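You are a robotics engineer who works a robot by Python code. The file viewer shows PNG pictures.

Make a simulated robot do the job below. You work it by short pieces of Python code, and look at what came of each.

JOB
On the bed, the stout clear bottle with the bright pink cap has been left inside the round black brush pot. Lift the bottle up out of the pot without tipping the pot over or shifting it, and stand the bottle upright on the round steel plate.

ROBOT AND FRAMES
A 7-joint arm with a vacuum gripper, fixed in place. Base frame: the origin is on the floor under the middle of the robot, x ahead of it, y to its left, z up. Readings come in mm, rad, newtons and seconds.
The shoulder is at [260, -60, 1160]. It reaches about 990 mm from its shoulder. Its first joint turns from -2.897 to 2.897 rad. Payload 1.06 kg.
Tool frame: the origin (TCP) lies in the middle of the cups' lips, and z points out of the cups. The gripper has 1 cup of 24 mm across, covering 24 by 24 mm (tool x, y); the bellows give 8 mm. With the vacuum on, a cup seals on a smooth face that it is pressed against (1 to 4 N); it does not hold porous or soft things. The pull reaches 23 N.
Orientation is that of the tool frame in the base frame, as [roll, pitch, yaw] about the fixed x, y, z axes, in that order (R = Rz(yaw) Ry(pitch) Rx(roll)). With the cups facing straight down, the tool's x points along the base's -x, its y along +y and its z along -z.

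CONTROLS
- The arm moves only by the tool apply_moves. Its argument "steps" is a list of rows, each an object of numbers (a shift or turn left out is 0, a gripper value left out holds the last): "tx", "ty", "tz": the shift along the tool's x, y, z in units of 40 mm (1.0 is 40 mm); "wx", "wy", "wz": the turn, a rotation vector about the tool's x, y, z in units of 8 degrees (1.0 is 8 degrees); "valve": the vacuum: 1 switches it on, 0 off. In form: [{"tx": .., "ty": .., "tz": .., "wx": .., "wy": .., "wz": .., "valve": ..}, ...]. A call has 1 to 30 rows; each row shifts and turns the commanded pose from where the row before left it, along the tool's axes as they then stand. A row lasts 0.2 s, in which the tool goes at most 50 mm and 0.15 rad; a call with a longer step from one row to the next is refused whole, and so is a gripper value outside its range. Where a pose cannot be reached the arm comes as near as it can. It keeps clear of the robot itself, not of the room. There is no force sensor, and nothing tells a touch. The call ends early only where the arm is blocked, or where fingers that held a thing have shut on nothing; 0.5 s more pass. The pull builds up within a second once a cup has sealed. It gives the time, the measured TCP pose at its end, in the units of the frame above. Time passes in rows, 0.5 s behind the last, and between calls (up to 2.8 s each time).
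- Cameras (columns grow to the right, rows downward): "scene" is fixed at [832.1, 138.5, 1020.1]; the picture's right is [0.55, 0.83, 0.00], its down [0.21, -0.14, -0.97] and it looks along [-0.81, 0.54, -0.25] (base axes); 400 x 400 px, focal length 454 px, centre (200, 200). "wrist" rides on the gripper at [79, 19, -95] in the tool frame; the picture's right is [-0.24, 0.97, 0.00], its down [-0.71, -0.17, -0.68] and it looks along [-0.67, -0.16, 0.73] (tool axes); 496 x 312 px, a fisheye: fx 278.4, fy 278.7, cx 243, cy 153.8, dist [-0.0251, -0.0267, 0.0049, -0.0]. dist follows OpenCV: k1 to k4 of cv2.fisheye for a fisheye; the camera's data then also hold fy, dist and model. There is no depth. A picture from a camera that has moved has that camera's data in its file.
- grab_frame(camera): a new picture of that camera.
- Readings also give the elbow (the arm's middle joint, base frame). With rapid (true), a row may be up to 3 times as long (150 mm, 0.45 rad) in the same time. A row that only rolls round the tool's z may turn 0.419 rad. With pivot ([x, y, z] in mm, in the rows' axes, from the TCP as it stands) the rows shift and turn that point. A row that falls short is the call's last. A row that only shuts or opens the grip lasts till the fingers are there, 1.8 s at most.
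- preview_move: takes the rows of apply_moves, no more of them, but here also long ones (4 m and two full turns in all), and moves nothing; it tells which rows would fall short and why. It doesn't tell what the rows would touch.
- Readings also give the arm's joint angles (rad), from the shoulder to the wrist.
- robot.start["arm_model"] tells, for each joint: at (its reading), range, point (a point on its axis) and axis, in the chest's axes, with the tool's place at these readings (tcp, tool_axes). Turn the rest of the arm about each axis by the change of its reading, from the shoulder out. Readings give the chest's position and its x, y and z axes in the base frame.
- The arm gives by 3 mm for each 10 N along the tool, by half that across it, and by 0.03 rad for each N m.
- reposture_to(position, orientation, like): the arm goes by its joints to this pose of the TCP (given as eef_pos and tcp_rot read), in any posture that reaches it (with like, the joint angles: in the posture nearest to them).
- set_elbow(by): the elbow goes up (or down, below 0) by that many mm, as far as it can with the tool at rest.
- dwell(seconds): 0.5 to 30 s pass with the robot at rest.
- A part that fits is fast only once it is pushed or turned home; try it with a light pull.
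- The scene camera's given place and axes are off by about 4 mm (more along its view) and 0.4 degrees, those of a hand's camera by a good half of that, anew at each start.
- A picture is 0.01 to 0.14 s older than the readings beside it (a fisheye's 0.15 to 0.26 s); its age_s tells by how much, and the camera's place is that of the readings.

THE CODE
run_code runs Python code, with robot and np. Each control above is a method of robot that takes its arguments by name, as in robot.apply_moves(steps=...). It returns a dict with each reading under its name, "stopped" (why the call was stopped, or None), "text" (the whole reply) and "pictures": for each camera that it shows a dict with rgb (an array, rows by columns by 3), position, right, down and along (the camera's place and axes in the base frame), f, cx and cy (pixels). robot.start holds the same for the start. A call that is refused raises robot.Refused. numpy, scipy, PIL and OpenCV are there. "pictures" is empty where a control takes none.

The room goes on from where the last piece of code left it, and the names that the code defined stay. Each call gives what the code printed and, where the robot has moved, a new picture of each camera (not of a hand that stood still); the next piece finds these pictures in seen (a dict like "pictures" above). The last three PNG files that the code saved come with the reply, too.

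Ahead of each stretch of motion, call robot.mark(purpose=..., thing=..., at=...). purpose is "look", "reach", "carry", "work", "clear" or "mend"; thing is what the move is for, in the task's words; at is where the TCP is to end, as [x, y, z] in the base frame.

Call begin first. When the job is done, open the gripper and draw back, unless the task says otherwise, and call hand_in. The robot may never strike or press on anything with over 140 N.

Request:
begin()

```text
The code runs in /workdir/runs/start0.
clock: 0.0
eef_pos: [428.2, 300.3, 875.5]
tcp_rot: [-3.141, -0.001, 3.141]
joint angles: [-1.429, 0.787, -0.175, 2.169, 0.576, 0.227, 0.742]
elbow: [311.0, 254.6, 1425.3]
chest position: [261.4, 1.0, 1160.3]
chest axes: [[1.0, 0.0, -0.0008], [0.0, 1.0, -0.0007], [0.0008, 0.0007, 1.0]]
at 0 s; pictures: scene, wrist
```

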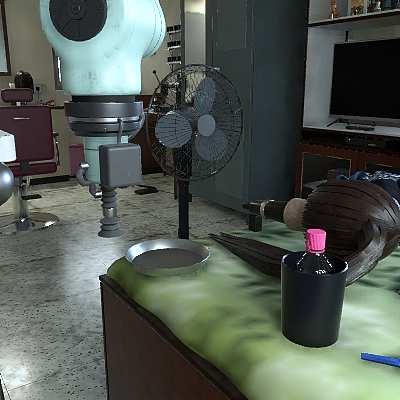

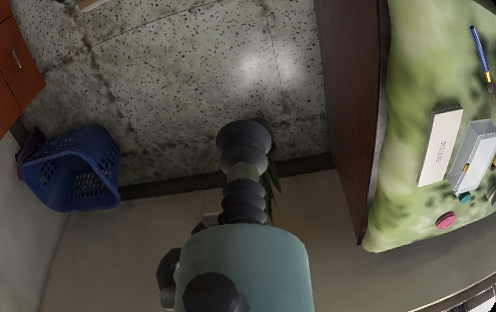

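```python
from PIL import Image
import cv2
s=robot.start
print({k:v for k,v in s.items() if k not in('pictures',)})
for k,p in s['pictures'].items():
    print(k,{a:b for a,b in p.items() if a!='rgb'})
    Image.fromarray(p['rgb']).resize((p['rgb'].shape[1]*3,p['rgb'].shape[0]*3),Image.LANCZOS).save(k+'.png')
```

```text
{'stopped': None, 'text': 'clock: 0.0\neef_pos: [428.2, 300.3, 875.5]\ntcp_rot: [-3.141, -0.001, 3.141]\njoint angles: [-1.429, 0.787, -0.175, 2.169, 0.576, 0.227, 0.742]\nelbow: [311.0, 254.6, 1425.3]\nchest position: [261.4, 1.0, 1160.3]\nchest axes: [[1.0, 0.0, -0.0008], [0.0, 1.0, -0.0007], [0.0008, 0.0007, 1.0]]', 'clock': 0.0, 'eef_pos': [428.2, 300.3, 875.5], 'tcp_rot': [-3.141, -0.001, 3.141], 'joint angles': [-1.429, 0.787, -0.175, 2.169, 0.576, 0.227, 0.742], 'elbow': [311.0, 254.6, 1425.3], 'chest position': [261.4, 1.0, 1160.3], 'chest axes': [[1.0, 0.0, -0.0008], [0.0, 1.0, -0.0007], [0.0008, 0.0007, 1.0]], 'arm_model': {'at': [-1.42925, 0.78714, -0.17418, 2.16997, 0.57544, 0.22777, 0.74211], 'range': [[-2.86234, 2.86234], [-1.46608, 2.05949], [-2.56563, 2.56563], [0.03491, 2.56563], [-2.86234, 2.86234], [-2.00713, 2.00713], [-3.00197, 3.00197]], 'point': [[-0.8, -60.7, -149.5], [-1.0, -60.8, 0.5], [11.4, 26.1, 88.1], [50.8, 255.1, 265.0], [79.7, 310.8, 158.3], [167.4, 298.8, -84.5], [167.4, 298.9, -154.5]], 'axis': [[0.0008, 0.0007, -1.0], [-0.99, 0.1411, -0.0007], [0.0994, 0.7008, 0.7064], [-0.9576, 0.2602, -0.1234], [0.1672, 0.1533, -0.9739], [-0.6758, 0.7371, 0.0], [0.0008, 0.0007, -1.0]], 'slides': [False, False, False, False, False, False, False], 'tcp': [167.5, 299.0, -282.5], 'tool_axes': [[-1.0, 0.0, -0.0008], [0.0, 1.0, 0.0007], [0.0008, 0.0007, -1.0]]}}
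scene {'position': array([ 832.1,  138.5, 1020.1]), 'right': array([0.5542, 0.8324, 0.    ]), 'down': array([ 0.2068, -0.1376, -0.9687]), 'along': array([-0.8063,  0.5368, -0.2484]), 'f': 453.6, 'cx': 200.0, 'cy': 200.0, 'age_s': 0.115}
wrist {'position': array([349.9, 317.6, 970.8]), 'right': array([ 2.344e-01,  9.721e-01, -1.000e-04]), 'down': array([ 0.7084, -0.1708,  0.6848]), 'along': array([ 0.6658, -0.1606, -0.7287]), 'f': 278.4, 'cx': 243.0, 'cy': 153.8, 'fy': 278.7, 'dist': array([-0.0251, -0.0267,  0.0049, -0.    ]), 'model': 'fisheye', 'age_s': 0.205}
at 0 s; pictures: scene.png, wrist.png
```

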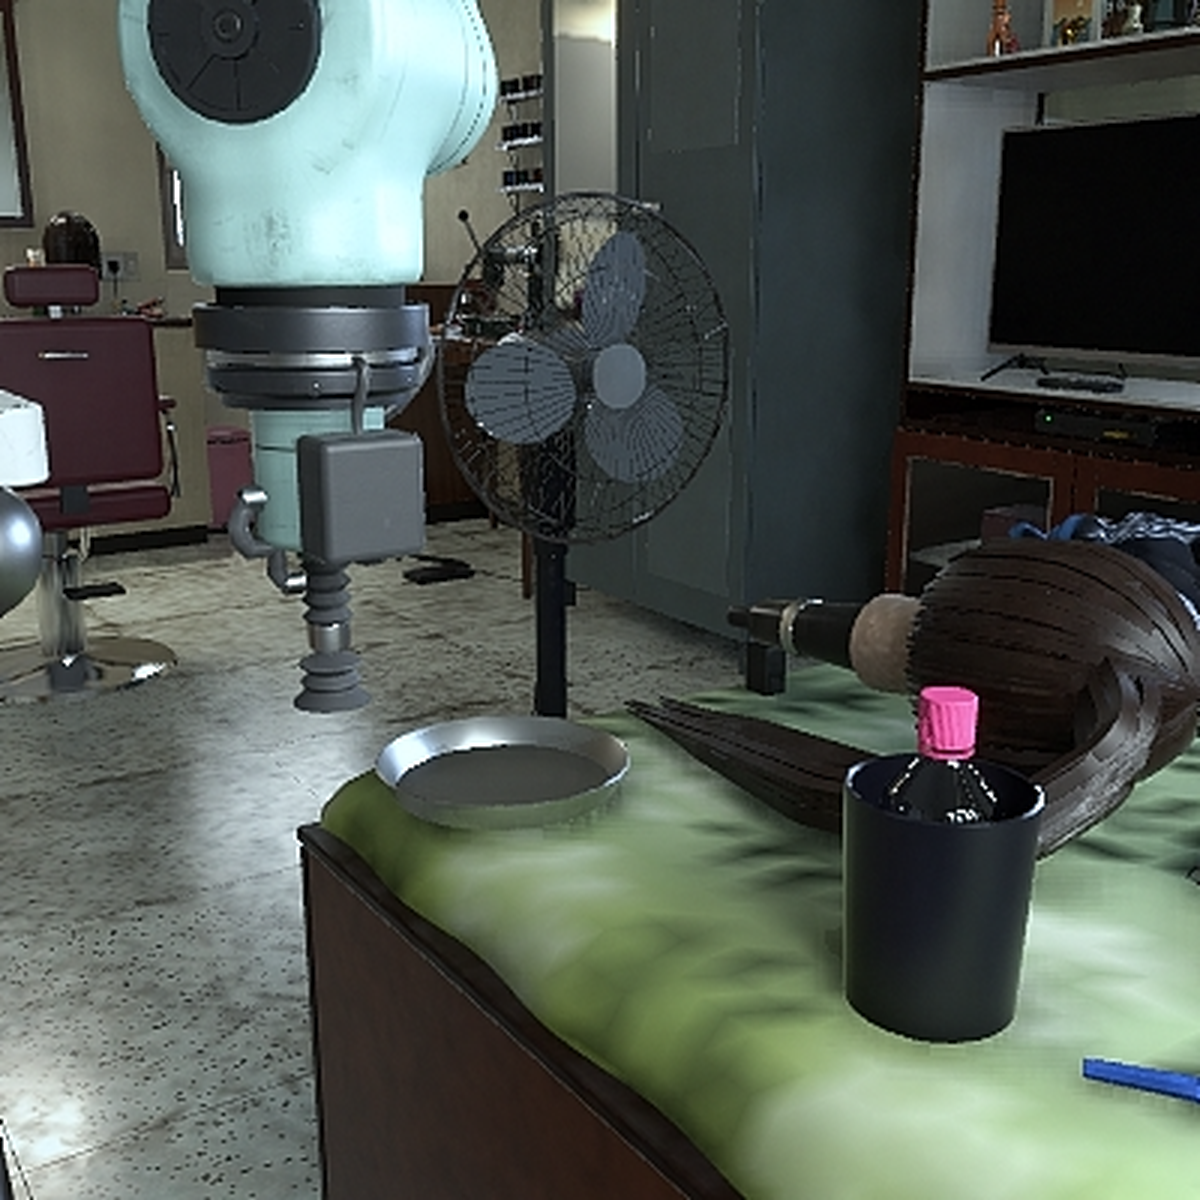

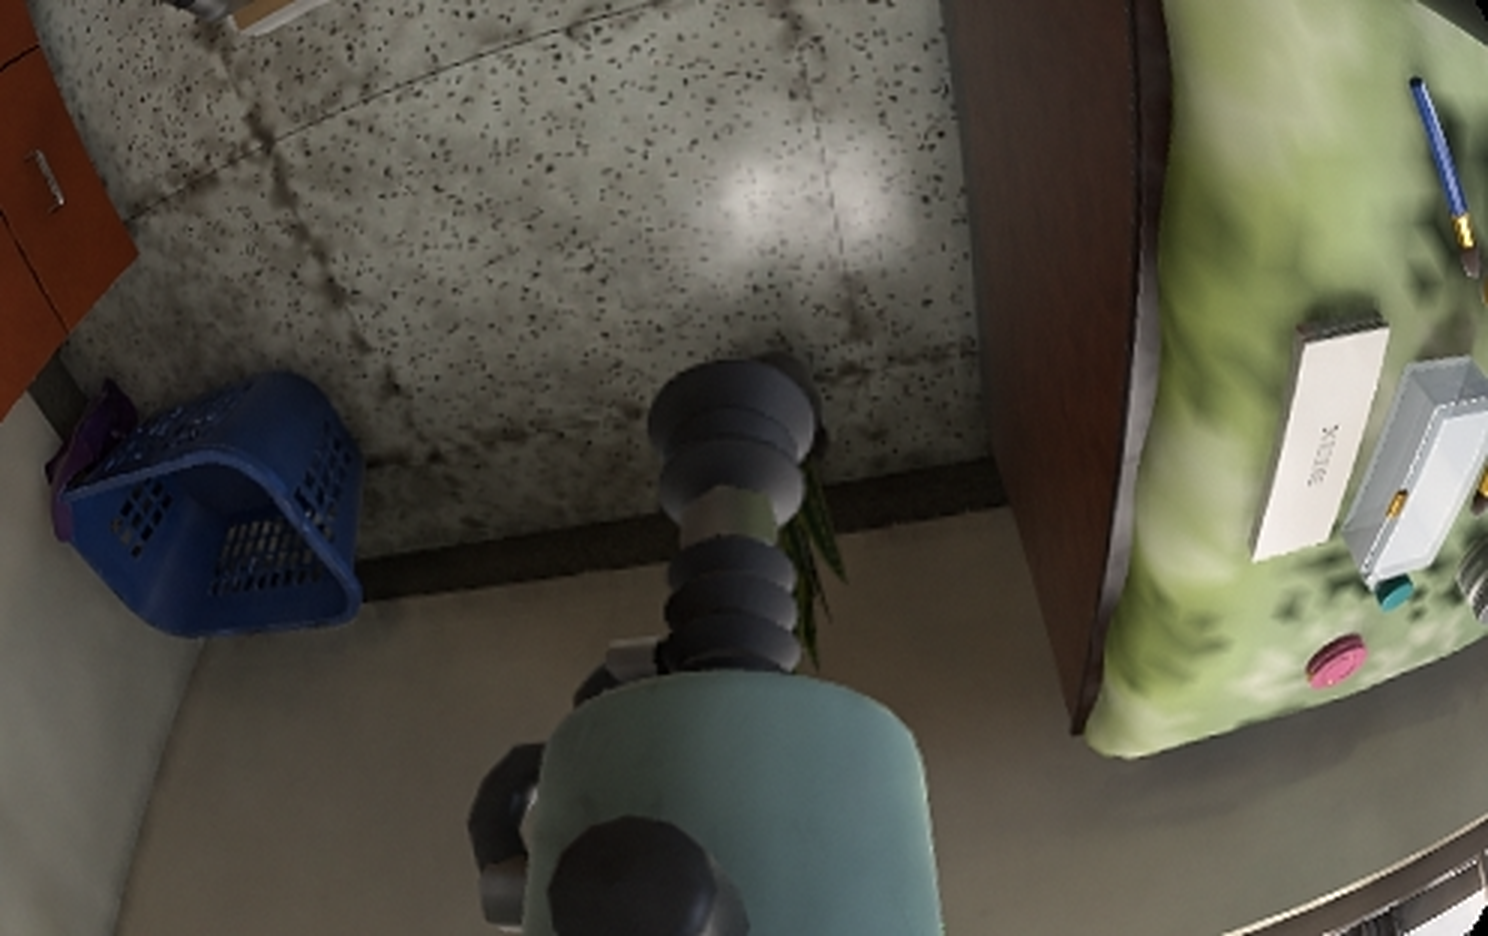

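```python
def ray(p,u,v):
    if p.get('model')=='fisheye':
        K=np.array([[p['f'],0,p['cx']],[0,p['fy'],p['cy']],[0,0,1.]])
        x,y=cv2.fisheye.undistortPoints(np.array([[[u,v]]],float),K,np.array(p['dist'],float))[0,0]
    else:
        x=(u-p['cx'])/p['f'];y=(v-p['cy'])/p['f']
    d=x*np.array(p['right'])+y*np.array(p['down'])+np.array(p['along'])
    return np.array(p['position'],float),d/np.linalg.norm(d)
def proj(p,X):
    X=np.atleast_2d(X)-np.array(p['position'])
    c=np.stack([X@np.array(p['right']),X@np.array(p['down']),X@np.array(p['along'])],1)
    if p.get('model')=='fisheye':
        r=np.hypot(c[:,0],c[:,1]);th=np.arctan2(r,c[:,2]);k=p['dist']
        td=th*(1+k[0]*th**2+k[1]*th**4+k[2]*th**6+k[3]*th**8)
        return np.stack([p['cx']+p['f']*td*c[:,0]/r,p['cy']+p['fy']*td*c[:,1]/r],1)
    return np.stack([p['cx']+p['f']*c[:,0]/c[:,2],p['cy']+p['f']*c[:,1]/c[:,2]],1)
def tri(rs):
    A=np.zeros((3,3));b=np.zeros(3)
    for o,d in rs:
        M=np.eye(3)-np.outer(d,d);A+=M;b+=M@o
    X=np.linalg.solve(A,b)
    return X,[np.linalg.norm(np.cross(X-o,d)) for o,d in rs]
def atz(r,z):
    o,d=r;return o+d*(z-o[2])/d[2]
def crop(p,x0,y0,x1,y1,k,name,gamma=1.0):
    a=p['rgb'] if isinstance(p,dict) else p
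    a=(255*(a[y0:y1,x0:x1]/255.)**gamma).astype(np.uint8)
    im=Image.fromarray(a).resize(((x1-x0)*k,(y1-y0)*k),Image.BICUBIC);im.save(name);return im
S0=s['pictures']['scene'];W0=s['pictures']['wrist']
print(tri([ray(S0,1085/3,1068/3),ray(W0,1416/3,80/3)]))
print(proj(S0,s['eef_pos']),proj(W0,s['eef_pos']))
fr=[robot.grab_frame(camera='scene') for i in range(8)]
print(fr[0].keys(), fr[-1].get('clock'))
avg=np.mean([f['pictures']['scene']['rgb'] for f in fr],0)
crop(avg,265,215,365,360,8,'a.png',0.7);crop(avg,110,225,225,290,10,'b.png');crop(W0,420,0,496,100,10,'c.png',0.7)
```

```text
(array([475.37109652, 659.59835297, 633.94669771]), [np.float64(0.5525230643234281), np.float64(0.552523064323758)])
[[109.81451345 234.67850589]] [[246.45653014 138.49045645]]
dict_keys(['stopped', 'text', 'taken', 'pictures']) None
at 0 s; pictures: a.png, b.png, c.png
```

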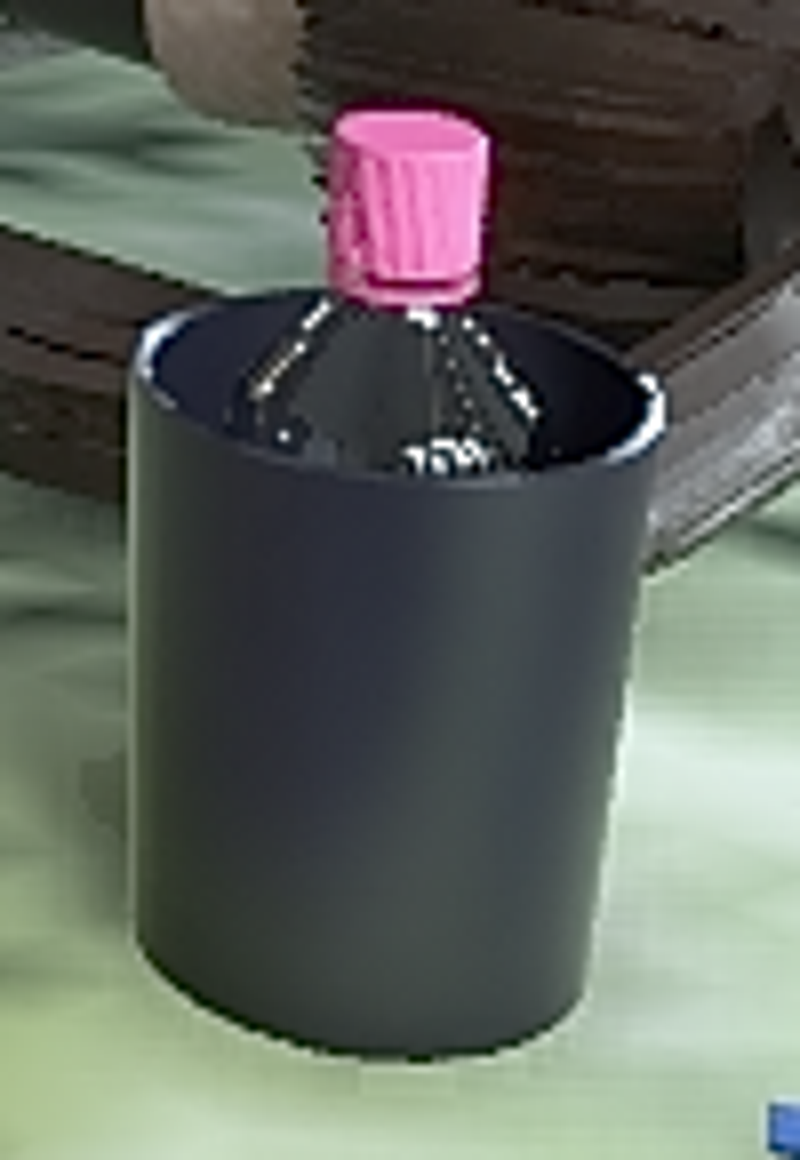

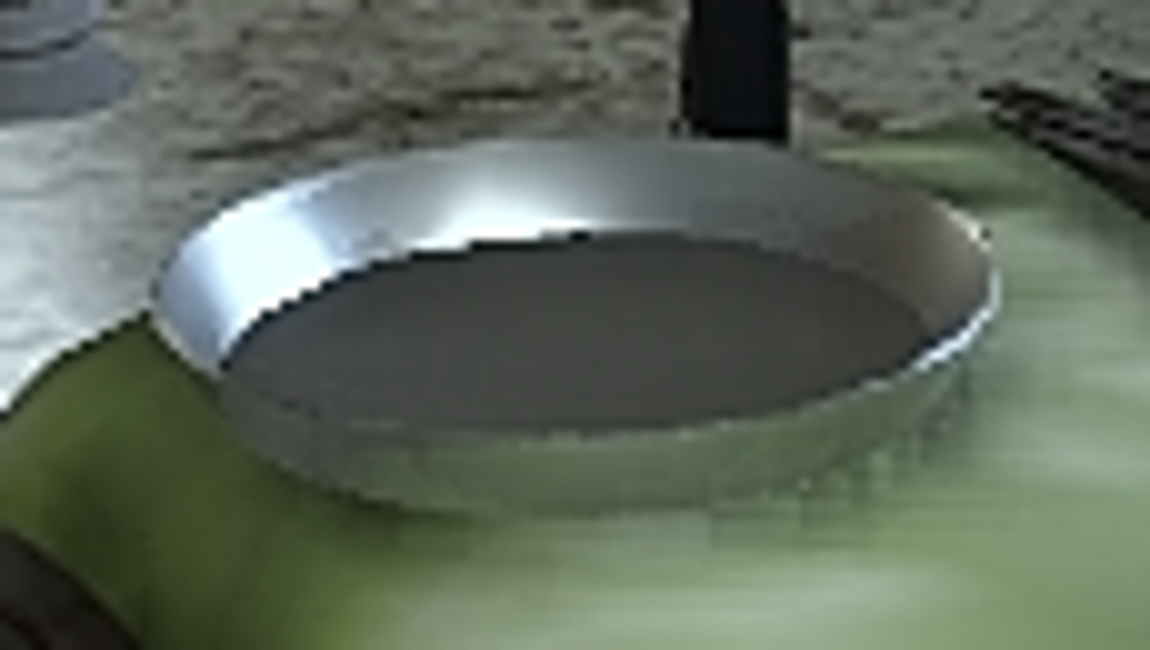

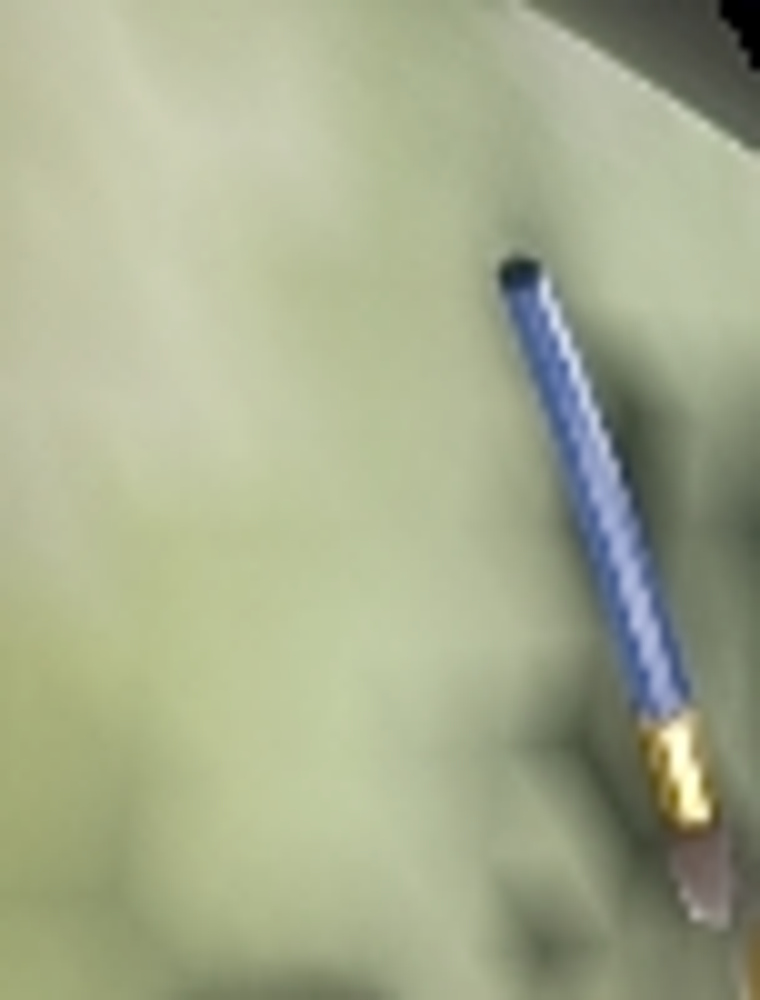

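```python
from scipy.optimize import least_squares
def circ(c,r,n=360):
    t=np.linspace(0,2*np.pi,n);return np.array(c)+r*np.stack([np.cos(t),np.sin(t),0*t],1)
def fitc(p,pts,z):
    P=np.array([atz(ray(p,*q),z) for q in pts])
    f=lambda x:np.hypot(P[:,0]-x[0],P[:,1]-x[1])-x[2]
    r=least_squares(f,[*P[:,:2].mean(0),40]);return r.x.round(1),r.fun.round(1)
A=lambda L:[(265+u/8,215+v/8) for u,v in L]
B=lambda L:[(110+u/10,225+v/10) for u,v in L]
potb=A([(137,950),(170,990),(250,1032),(330,1054),(420,1060),(500,1052),(560,1028),(585,1000)])
pott=A([(132,360),(170,315),(230,292),(300,285),(560,325),(640,372),(666,412),(640,455),(560,482),(450,487),(350,478),(250,455),(160,410)])
capt=A([(335,128),(360,113),(400,109),(450,114),(490,138),(465,152),(420,155),(370,149)])
plt_=B([(152,300),(200,225),(300,180),(450,148),(600,137),(750,145),(900,180),(1000,275),(950,355),(800,408),(600,437),(400,432),(250,395)])
for z in (620,630,640): print('potb',z,fitc(S0,potb,z))
for z in (760,770,780,790): print('pott',z,fitc(S0,pott,z))
for z in (800,810,820,830): print('cap',z,fitc(S0,capt,z))
for z in (645,655,665): print('plate',z,fitc(S0,plt_,z))
```

```text
potb 620 (array([369.1, 666.1,  47.8]), array([-0.3,  0.5,  0.1,  0. , -0.5,  0.1,  0.4, -0.2]))
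potb 630 (array([380.7, 652.9,  46.6]), array([-0.3,  0.5,  0.1,  0. , -0.5,  0.1,  0.4, -0.2]))
potb 640 (array([392.3, 639.7,  45.4]), array([-0.3,  0.5,  0.1,  0. , -0.5,  0.1,  0.4, -0.2]))
pott 760 (array([397.1, 634. ,  49.1]), array([-0.9, -0.4,  1.4,  1. , -0.8, -1.4, -0.2,  0.9,  1.2,  0.1, -0.2,
       -0.2, -0.6]))
pott 770 (array([413.8, 614.9,  47.3]), array([-0.9, -0.4,  1.4,  1. , -0.8, -1.3, -0.2,  0.9,  1.1,  0.1, -0.2,
       -0.1, -0.5]))
pott 780 (array([430.5, 595.9,  45.4]), array([-0.9, -0.4,  1.3,  1. , -0.8, -1.3, -0.2,  0.9,  1.1,  0.1, -0.2,
       -0.1, -0.5]))
pott 790 (array([447.3, 576.8,  43.5]), array([-0.8, -0.4,  1.3,  0.9, -0.7, -1.2, -0.2,  0.8,  1. ,  0.1, -0.2,
       -0.1, -0.5]))
cap 800 (array([379.1, 655.4,  14.3]), array([ 0.2, -0.6, -0.2,  0.6,  0.1, -0.4, -0.3,  0.5]))
cap 810 (array([399.7, 631.9,  13.7]), array([ 0.2, -0.6, -0.2,  0.5,  0.1, -0.3, -0.3,  0.5]))
cap 820 (array([420.3, 608.4,  13. ]), array([ 0.2, -0.5, -0.1,  0.5,  0.1, -0.3, -0.3,  0.5]))
cap 830 (array([440.9, 584.9,  12.4]), array([ 0.2, -0.5, -0.1,  0.5,  0.1, -0.3, -0.2,  0.5]))
plate 645 (array([-23. , 619.2,  96.3]), array([ 0.4,  1. , -0.1, -1.3, -1. ,  0.1,  1.1,  0.3,  1.4, -1.7, -1.4,
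        0.5,  0.7]))
plate 655 (array([-2.000e-01,  6.064e+02,  9.380e+01]), array([ 0.3,  1. , -0.1, -1.3, -1. ,  0.1,  1.1,  0.3,  1.4, -1.7, -1.3,
        0.5,  0.7]))
plate 665 (array([ 22.6, 593.6,  91.2]), array([ 0.3,  1. , -0.1, -1.3, -0.9,  0.1,  1.1,  0.3,  1.3, -1.6, -1.3,
        0.5,  0.6]))
at 0 s; pictures: none, as the robot has not moved
```

```python
from scipy.spatial.transform import Rotation as Rot
def Rm(r): return Rot.from_euler('xyz',r).as_matrix()
cur=s
def rows_from(pts,R,start,valve=None):
    out=[];p=np.array(start,float)
    for q in pts:
        d=R.T@(np.array(q)-p)/40;p=np.array(q,float)
        r=dict(tx=float(d[0]),ty=float(d[1]),tz=float(d[2]))
        if valve is not None:r['valve']=valve
        out.append(r)
    return out
R0=Rm(s['tcp_rot'])
pv=robot.preview_move(steps=rows_from([[381,653,850],[381,653,797],[381,653,960],[-10,612,950],[-10,612,800]],R0,s['eef_pos']))
print(pv)
```

```text
{'stopped': None, 'text': 'every row is in reach', 'every row is in reach': '', 'pictures': {}}
at 0 s; pictures: scene, wrist
```

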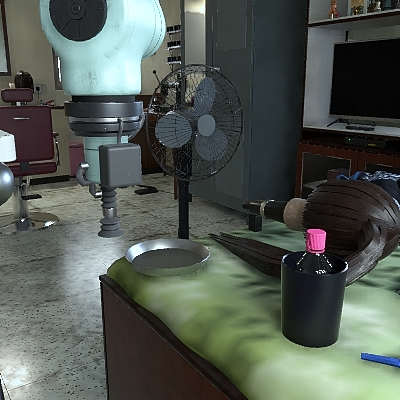

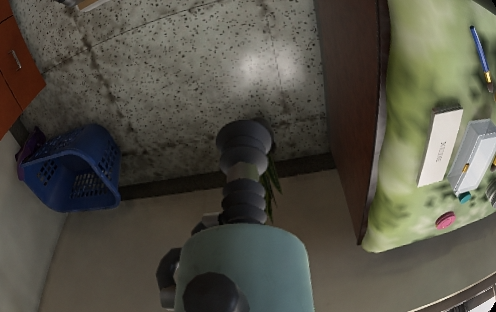

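```python
def ease(n):
    t=np.arange(1,n+1)/n;return 3*t**2-2*t**3
cmd=np.array(s['eef_pos'],float)
def go(pts,valve=None):
    global cmd,cur
    cur=robot.apply_moves(steps=rows_from(pts,R0,cmd,valve));cmd=np.array(pts[-1],float)
    print(cur['text']);return cur
tgt=np.array([381,653,845.])
robot.mark(purpose='reach',thing='the stout clear bottle with the bright pink cap',at=tgt.tolist())
e=ease(12)
pts=[np.r_[cmd[:2]+(tgt-cmd)[:2]*a,cmd[2]+(tgt-cmd)[2]*a**2] for a in e]
go(pts,0)
```

```text
clock: 3.5
eef_pos: [380.2, 652.3, 847.5]
tcp_rot: [-3.139, -0.002, 3.141]
joint angles: [-1.606, 1.314, -0.264, 0.904, 0.314, 0.956, 1.353]
elbow: [253.7, 348.8, 1225.8]
joints allow a turn about the tool's z of: [1.745, -5.061]
chest position: [260.5, 1.6, 1160.1]
chest axes: [[1.0, 0.0, -0.0007], [0.0, 1.0, -0.0012], [0.0007, 0.0012, 1.0]]
at 4 s; pictures: scene, wrist
```

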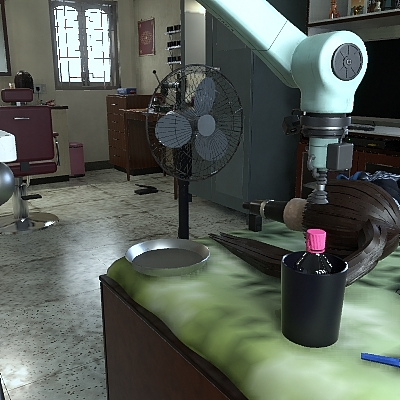

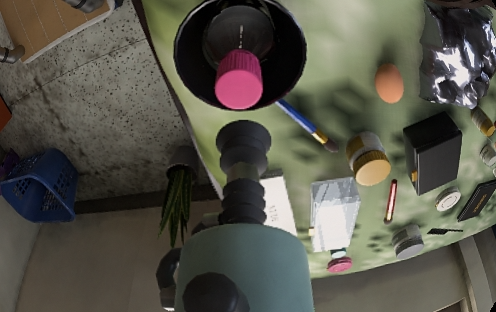

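```python
def grab(cam,n=6):
    fr=[robot.grab_frame(camera=cam)['pictures'][cam] for i in range(n)]
    p=dict(fr[-1]);p['rgb']=np.mean([f['rgb'] for f in fr],0);return p
S1=grab('scene');W1=grab('wrist')
print({a:b for a,b in W1.items() if a!='rgb'})
crop(W1,165,0,320,180,7,'a.png',0.7);crop(S1,290,165,345,265,12,'b.png',0.6)
print(proj(S1,cur['eef_pos']),proj(W1,cur['eef_pos']))
```

```text
{'position': array([301.6, 670.9, 941.5]), 'right': array([ 0.236 ,  0.9718, -0.0023]), 'down': array([ 0.7091, -0.1706,  0.6842]), 'along': array([ 0.6645, -0.163 , -0.7293]), 'f': 278.4, 'cx': 243.0, 'cy': 153.8, 'fy': 278.7, 'dist': array([-0.0251, -0.0267,  0.0049, -0.    ]), 'model': 'fisheye', 'age_s': 0.186}
[[317.70456161 202.02267284]] [[244.55110985 141.63908073]]
at 4 s; pictures: a.png, b.png
```

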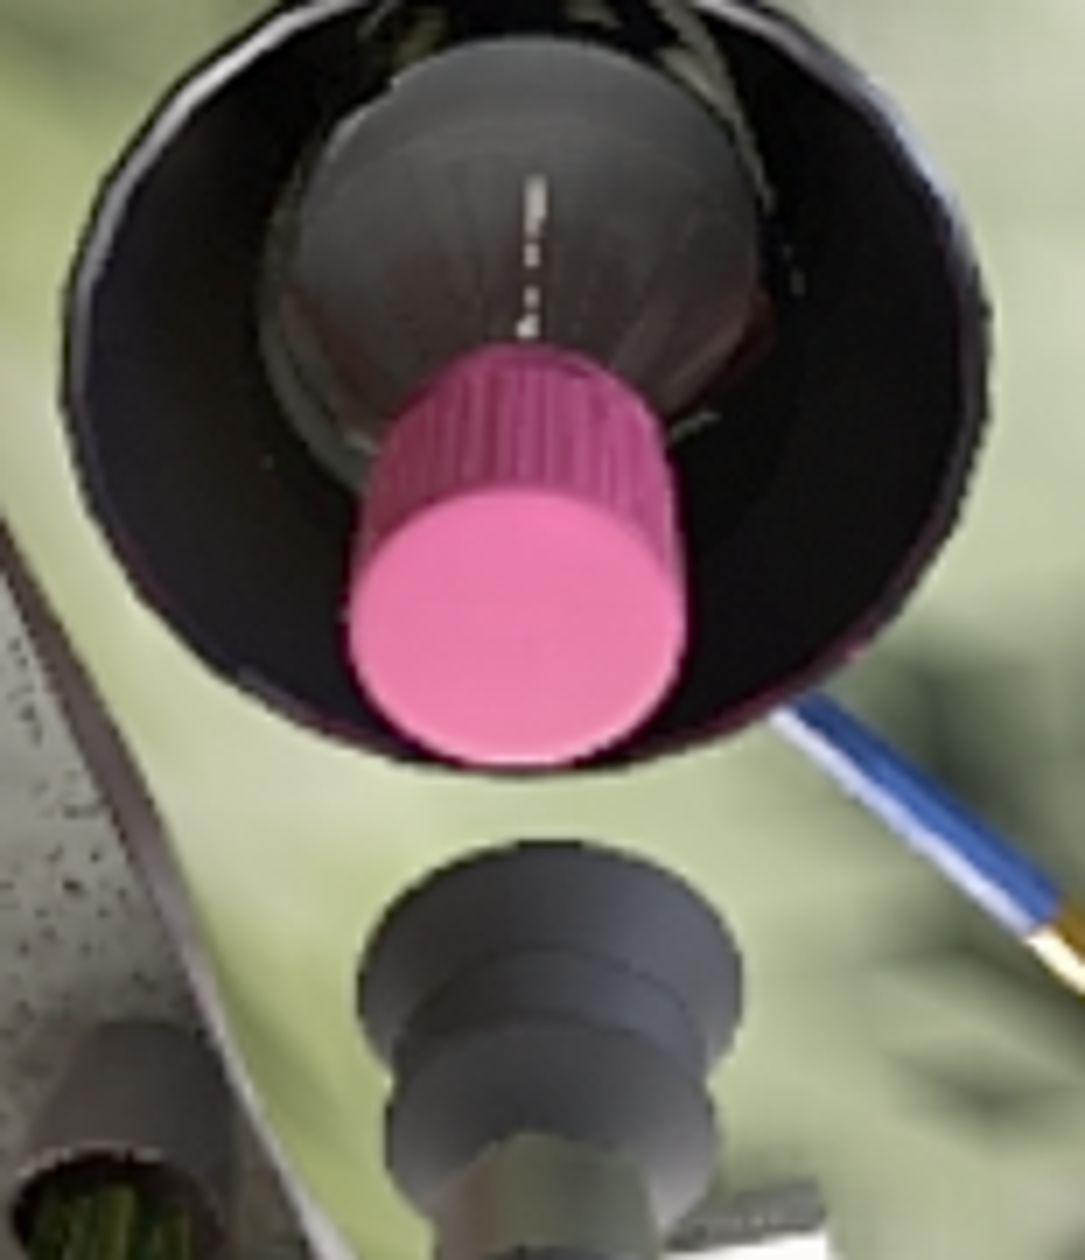

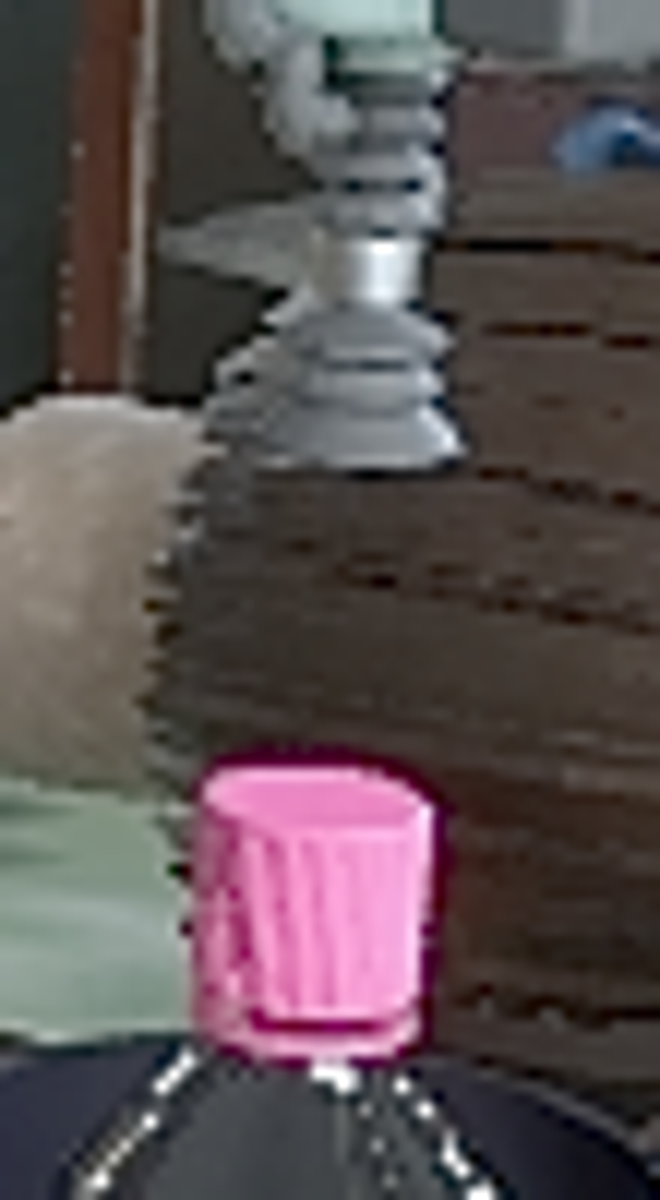

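```python
print(cur['pictures']['wrist']['position'],seen['wrist']['position'],W1['position'])
C=lambda L:[(165+u/7,v/7) for u,v in L]
capw=C([(350,625),(372,560),(430,508),(520,487),(600,505),(660,555),(685,625),(665,695),(600,750),(520,767),(440,750),(375,695)])
cupw=C([(358,995),(380,925),(440,868),(550,840),(650,863),(720,925),(745,995),(730,1048),(372,1048)])
for z in (795,800,805,810): print('cap w',z,fitc(W1,capw,z)[0],'scene',fitc(S1,capt,z)[0])
for z in (844,846.5,848): print('cup w',z,fitc(W1,cupw,z))
print('cap',tri([ray(S1,290+318/12,165+797/12),ray(W1,165+518/7,629/7)]))
print('cup',tri([ray(S1,290+362/12,165+447/12),ray(W1,165+551/7,1000/7)]))
crop(S0,90,205,130,245,20,'a.png')
print(robot.grab_frame(camera='wrist')['text'])
```

```text
Traceback (most recent call last):
  File "code7", line 2, in <module>
    print(cur['pictures']['wrist']['position'],seen['wrist']['position'],W1['position'])
          ~~~~~~~~~~~~~~~^^^^^^^^^
KeyError: 'wrist'
at 4 s; pictures: none, as the robot has not moved
```

```python
print(seen['wrist']['position'],W1['position'])
C=lambda L:[(165+u/7,v/7) for u,v in L]
capw=C([(350,625),(372,560),(430,508),(520,487),(600,505),(660,555),(685,625),(665,695),(600,750),(520,767),(440,750),(375,695)])
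cupw=C([(358,995),(380,925),(440,868),(550,840),(650,863),(720,925),(745,995),(730,1048),(372,1048)])
for z in (795,800,805,810): print('cap w',z,fitc(W1,capw,z)[0],'scene',fitc(S1,capt,z)[0])
for z in (844,846.5,848): print('cup w',z,fitc(W1,cupw,z))
print('cap',tri([ray(S1,290+318/12,165+797/12),ray(W1,165+518/7,629/7)]))
print('cup',tri([ray(S1,290+362/12,165+447/12),ray(W1,165+551/7,1000/7)]))
crop(S0,90,205,130,245,20,'a.png')
g=robot.grab_frame(camera='wrist');print(g['text'],g['pictures']['wrist']['position'])
```

```text
[301.6 670.9 941.5] [301.6 670.9 941.5]
cap w 795 [383.5 648.2  14.3] scene [368.8 667.1  14.6]
cap w 800 [380.7 649.   13.8] scene [379.1 655.4  14.3]
cap w 805 [377.9 649.8  13.3] scene [389.4 643.6  14. ]
cap w 810 [375.1 650.5  12.8] scene [399.7 631.9  13.7]
cup w 844 (array([383.7, 651.1,  12.8]), array([-0. , -0.2,  0.1,  0.2,  0. , -0.3,  0. ,  0.1,  0.1]))
cup w 846.5 (array([381.6, 651.6,  12.5]), array([-0. , -0.2,  0.1,  0.2,  0. , -0.3,  0. ,  0.1,  0.1]))
cup w 848 (array([380.3, 651.9,  12.3]), array([-0. , -0.2,  0.1,  0.2,  0. , -0.3,  0. ,  0.1,  0.1]))
cap (array([381.14102199, 650.37801618, 801.19975163]), [np.float64(1.7433617434189124), np.float64(1.7433617434188897)])
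cup (array([382.72134235, 652.64614211, 847.05486343]), [np.float64(1.6036742316283241), np.float64(1.6036742316282042)])
taken [301.6 670.9 941.5]
at 4 s; pictures: a.png
```

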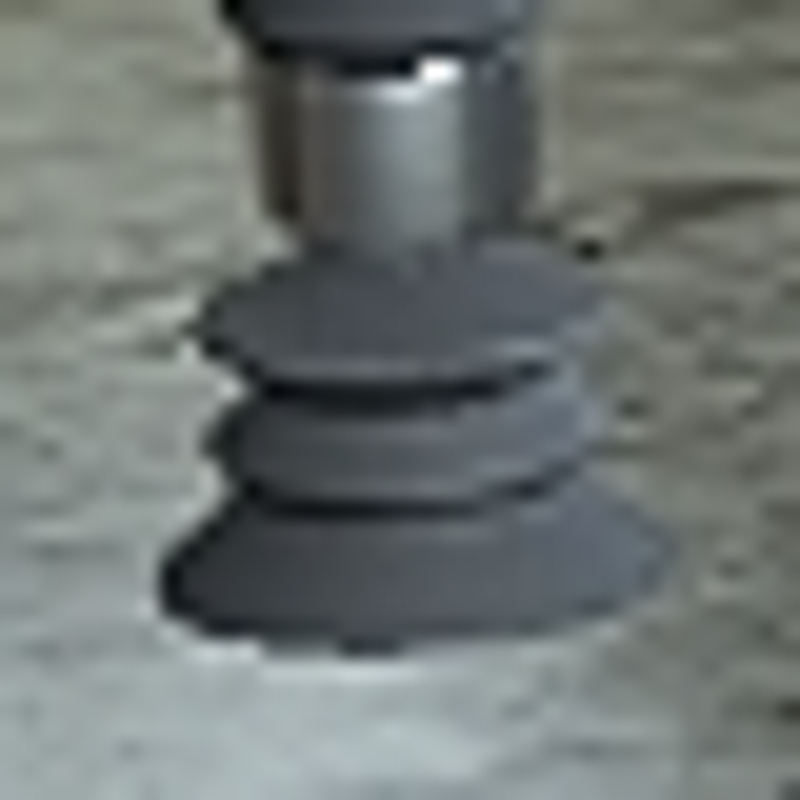

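```python
tgt=cmd+np.array([-1.6,-2.3,-39.5])
robot.mark(purpose='reach',thing='the stout clear bottle with the bright pink cap',at=tgt.round(1).tolist())
go([cmd+(tgt-cmd)*a for a in ease(4)],0)
S2=grab('scene');W2=grab('wrist')
print(W2['position'])
crop(W2,200,90,290,180,12,'a.png',0.7);crop(S2,295,205,340,260,20,'b.png',0.6)
```

```text
clock: 4.7
eef_pos: [380.2, 649.4, 806.2]
tcp_rot: [-3.139, -0.002, 3.141]
joint angles: [-1.597, 1.388, -0.25, 0.86, 0.309, 0.923, 1.36]
elbow: [259.0, 353.6, 1197.6]
joints allow a turn about the tool's z of: [1.745, -5.061]
chest position: [260.5, 1.7, 1160.1]
chest axes: [[1.0, 0.0, -0.0008], [0.0, 1.0, -0.0012], [0.0008, 0.0012, 1.0]]
[300.9 669.4 901.5]
at 5 s; pictures: scene, wrist, a.png, b.png
```

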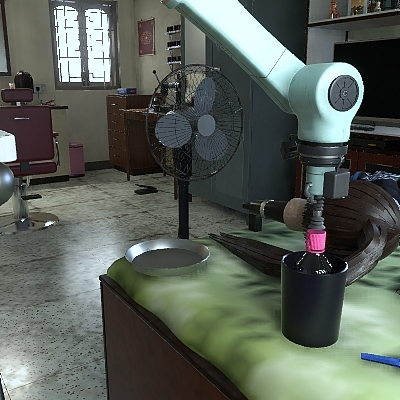

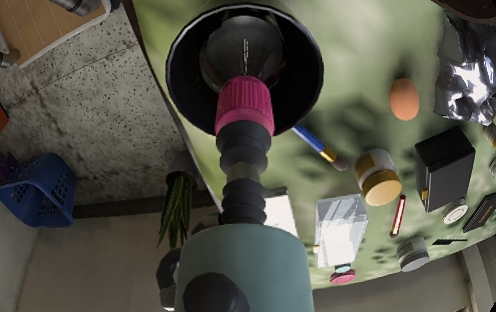

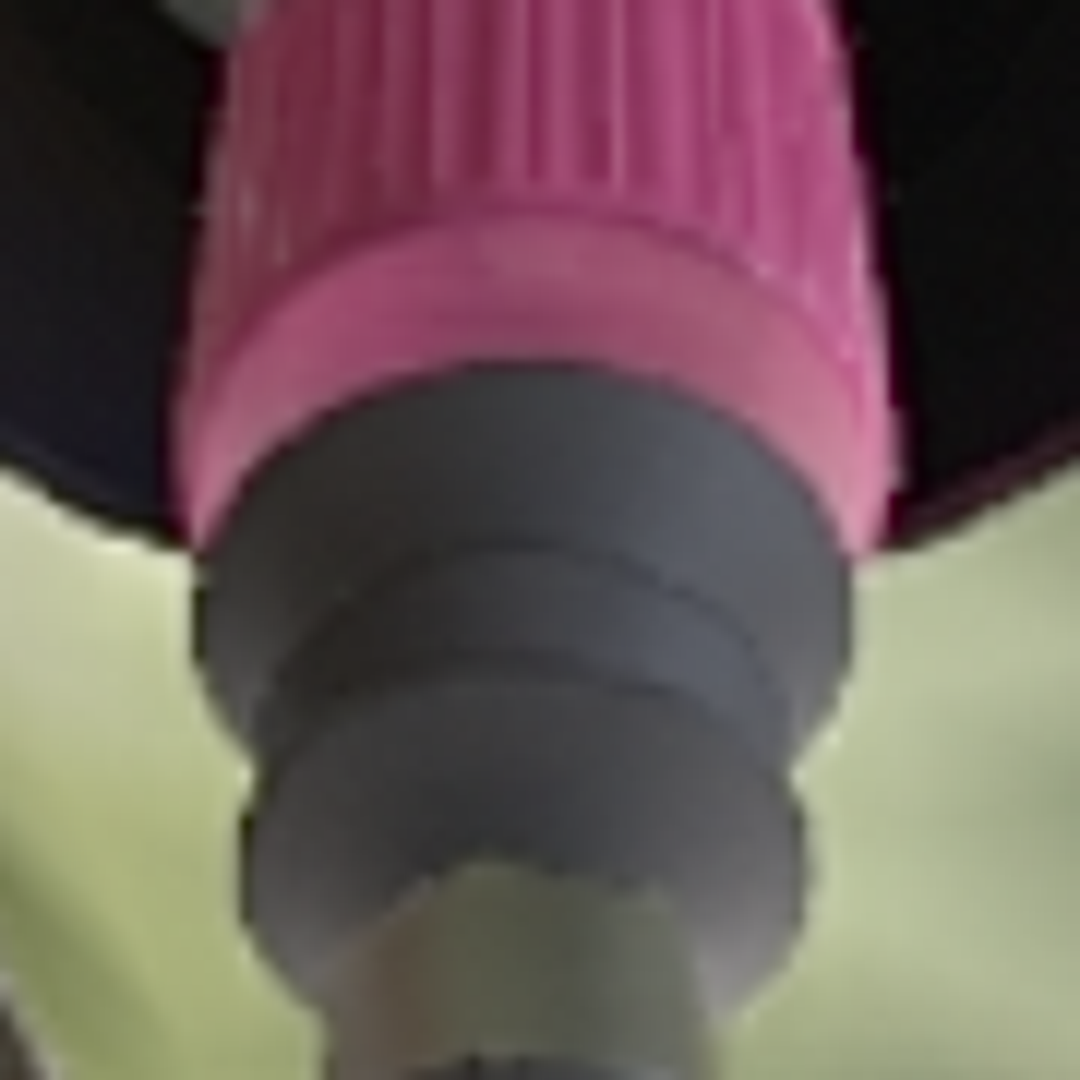

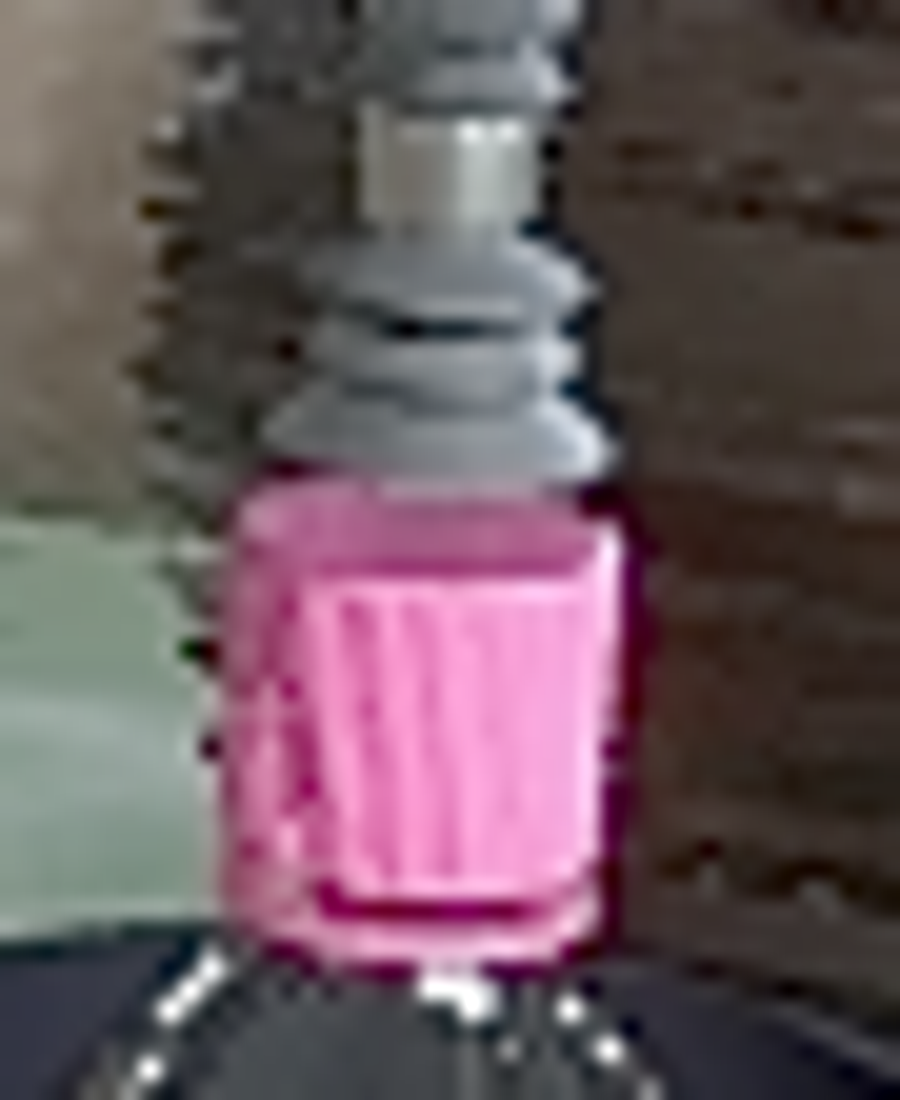

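```python
D=lambda L:[(200+u/12,90+v/12) for u,v in L]
capw2=D([(180,500),(200,410),(260,320),(380,240),(540,208),(700,240),(820,325),(880,420),(892,490)])
cupw2=D([(192,620),(215,520),(300,425),(400,378),(530,357),(650,378),(760,432),(835,530),(856,620),(835,705),(215,700)])
for z in (799,800,801,802): print('cap',z,fitc(W2,capw2,z)[0],fitc(W1,capw,z)[0])
for z in (806.5,807.5,808.5): print('cup',z,fitc(W2,cupw2,z)[0])
c1=fitc(W2,capw2,801)[0];c2=fitc(W2,cupw2,807.5)[0]
print('cap',tri([ray(S2,295+428/20,205+526/20),ray(W2,*proj(W2,[c1[0],c1[1],801])[0])]))
print('cup',tri([ray(S2,295+437/20,205+450/20),ray(W2,*proj(W2,[c2[0],c2[1],807.5])[0])]))
crop(W2,155,0,335,150,6,'a.png',0.6)
```

```text
cap 799 [380.7 650.9  13.9] [381.3 648.8  13.9]
cap 800 [379.9 651.   13.8] [380.7 649.   13.8]
cap 801 [379.1 651.2  13.7] [380.2 649.1  13.7]
cap 802 [378.3 651.4  13.5] [379.6 649.3  13.6]
cup 806.5 [380.4 650.4  12.5]
cup 807.5 [379.5 650.6  12.3]
cup 808.5 [378.7 650.8  12.2]
cap (array([380.30040569, 651.94287271, 800.8517589 ]), [np.float64(1.2044873191020762), np.float64(1.2044873191018295)])
cup (array([381.02160281, 651.37446128, 807.17489651]), [np.float64(1.344528670559136), np.float64(1.344528670559122)])
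at 5 s; pictures: a.png
```

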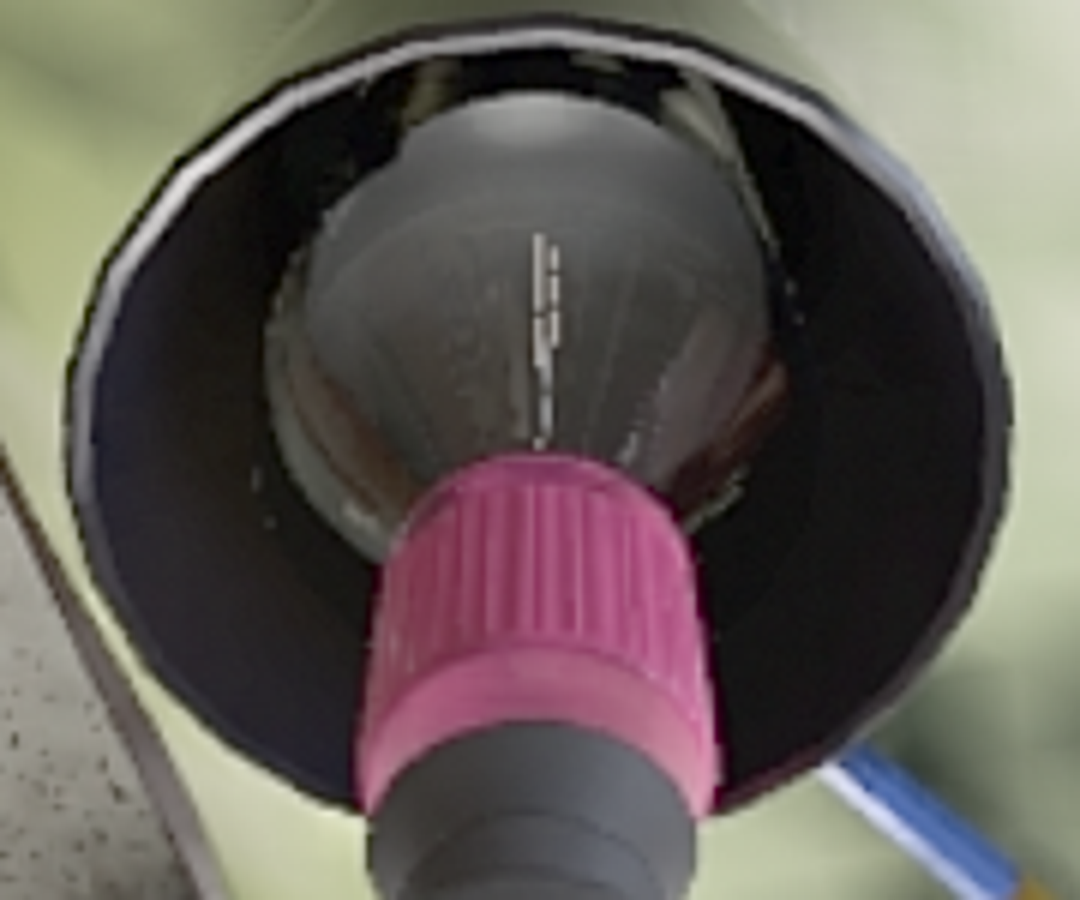

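```python
tgt=cmd+np.array([-0.6,0.6,-11.3])
robot.mark(purpose='reach',thing='the stout clear bottle with the bright pink cap',at=tgt.round(1).tolist())
go([tgt+[0,0,6],tgt+[0,0,2],tgt,tgt,tgt],1)
S3=grab('scene');W3=grab('wrist')
print(W3['position'])
crop(W3,200,90,290,180,10,'a.png',0.7);crop(S3,295,205,340,260,16,'b.png',0.6)
```

```text
clock: 5.8
eef_pos: [378.6, 650.9, 798.7]
tcp_rot: [-3.139, -0.002, 3.141]
joint angles: [-1.595, 1.407, -0.244, 0.841, 0.305, 0.923, 1.365]
elbow: [257.9, 352.8, 1188.6]
joints allow a turn about the tool's z of: [1.745, -5.061]
chest position: [260.5, 0.4, 1160.0]
chest axes: [[1.0, 0.0, -0.0005], [0.0, 1.0, -0.0004], [0.0005, 0.0004, 1.0]]
[301.5 669.3 893.3]
at 6 s; pictures: scene, wrist, a.png, b.png
```

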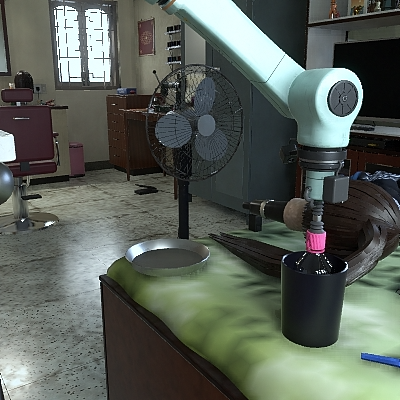

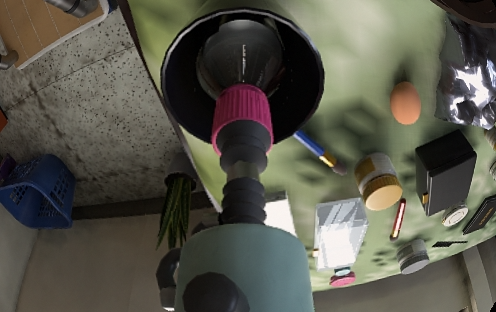

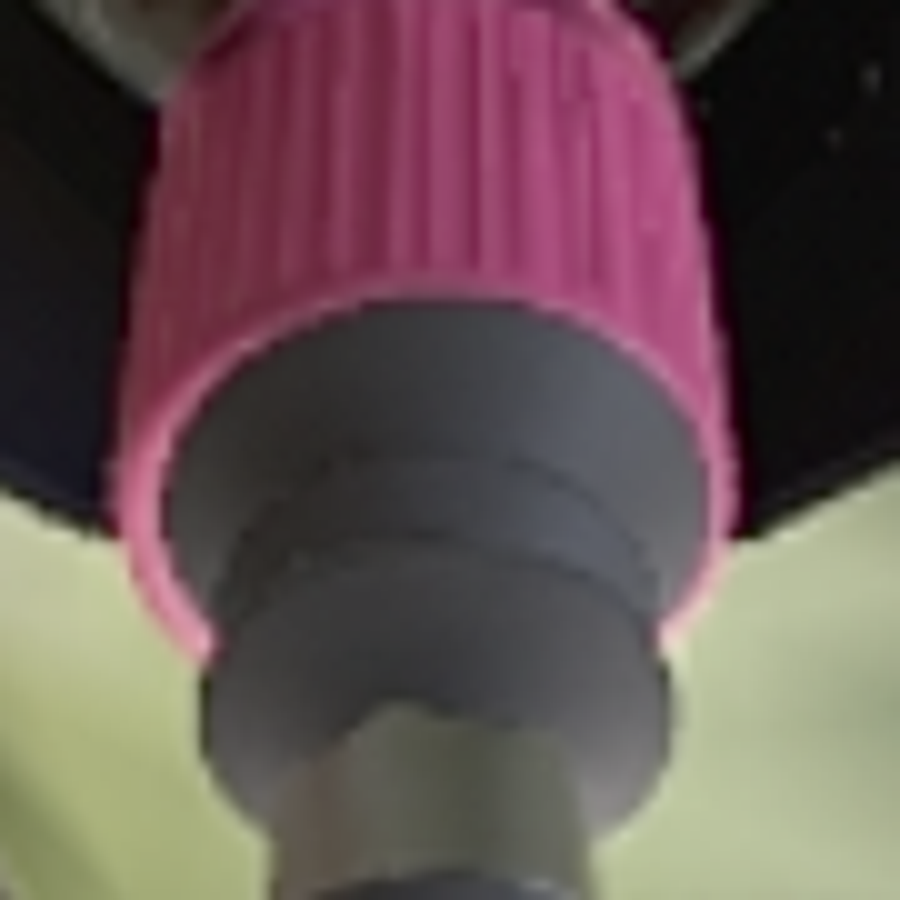

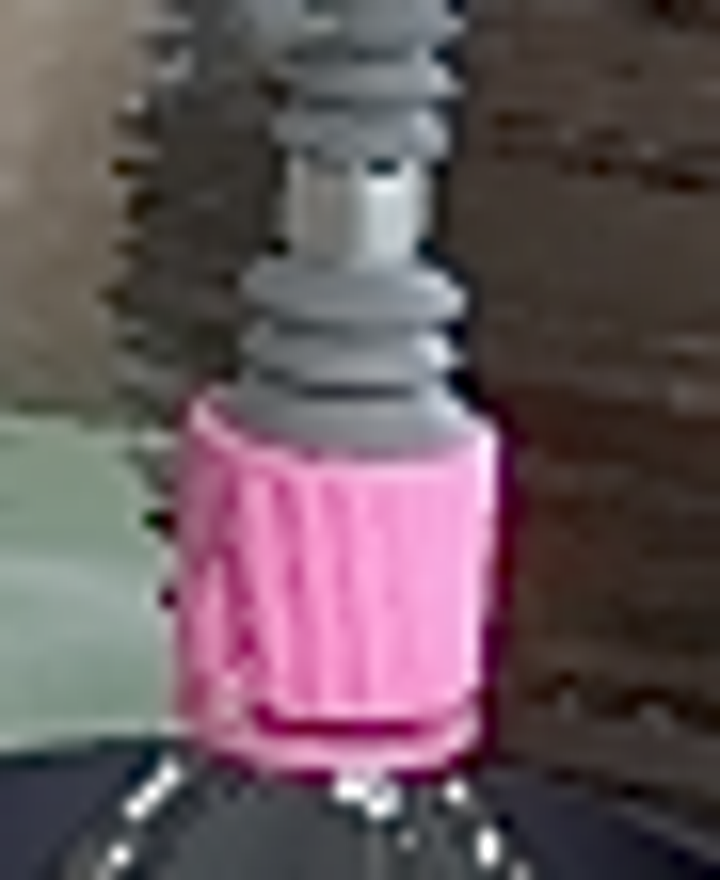

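```python
grip_cmd=cmd.copy()
robot.mark(purpose='carry',thing='the stout clear bottle with the bright pink cap',at=(cmd+[0,0,25]).round(1).tolist())
go([cmd+[0,0,d] for d in (0,2,7,15,25)],1)
S4=grab('scene');W4=grab('wrist')
print(W4['position'])
crop(W4,155,0,335,180,5,'a.png',0.7);crop(S4,265,185,365,360,6,'b.png',0.6)
```

```text
clock: 7.3
eef_pos: [378.4, 650.9, 819.4]
tcp_rot: [-3.139, -0.002, 3.141]
joint angles: [-1.6, 1.361, -0.248, 0.88, 0.307, 0.932, 1.361]
elbow: [258.6, 349.2, 1208.8]
joints allow a turn about the tool's z of: [1.745, -5.061]
chest position: [260.6, 0.9, 1159.9]
chest axes: [[1.0, 0.0, -0.0006], [0.0, 1.0, -0.0008], [0.0006, 0.0008, 1.0]]
[300.2 670.9 915.1]
at 7 s; pictures: scene, wrist, a.png, b.png
```

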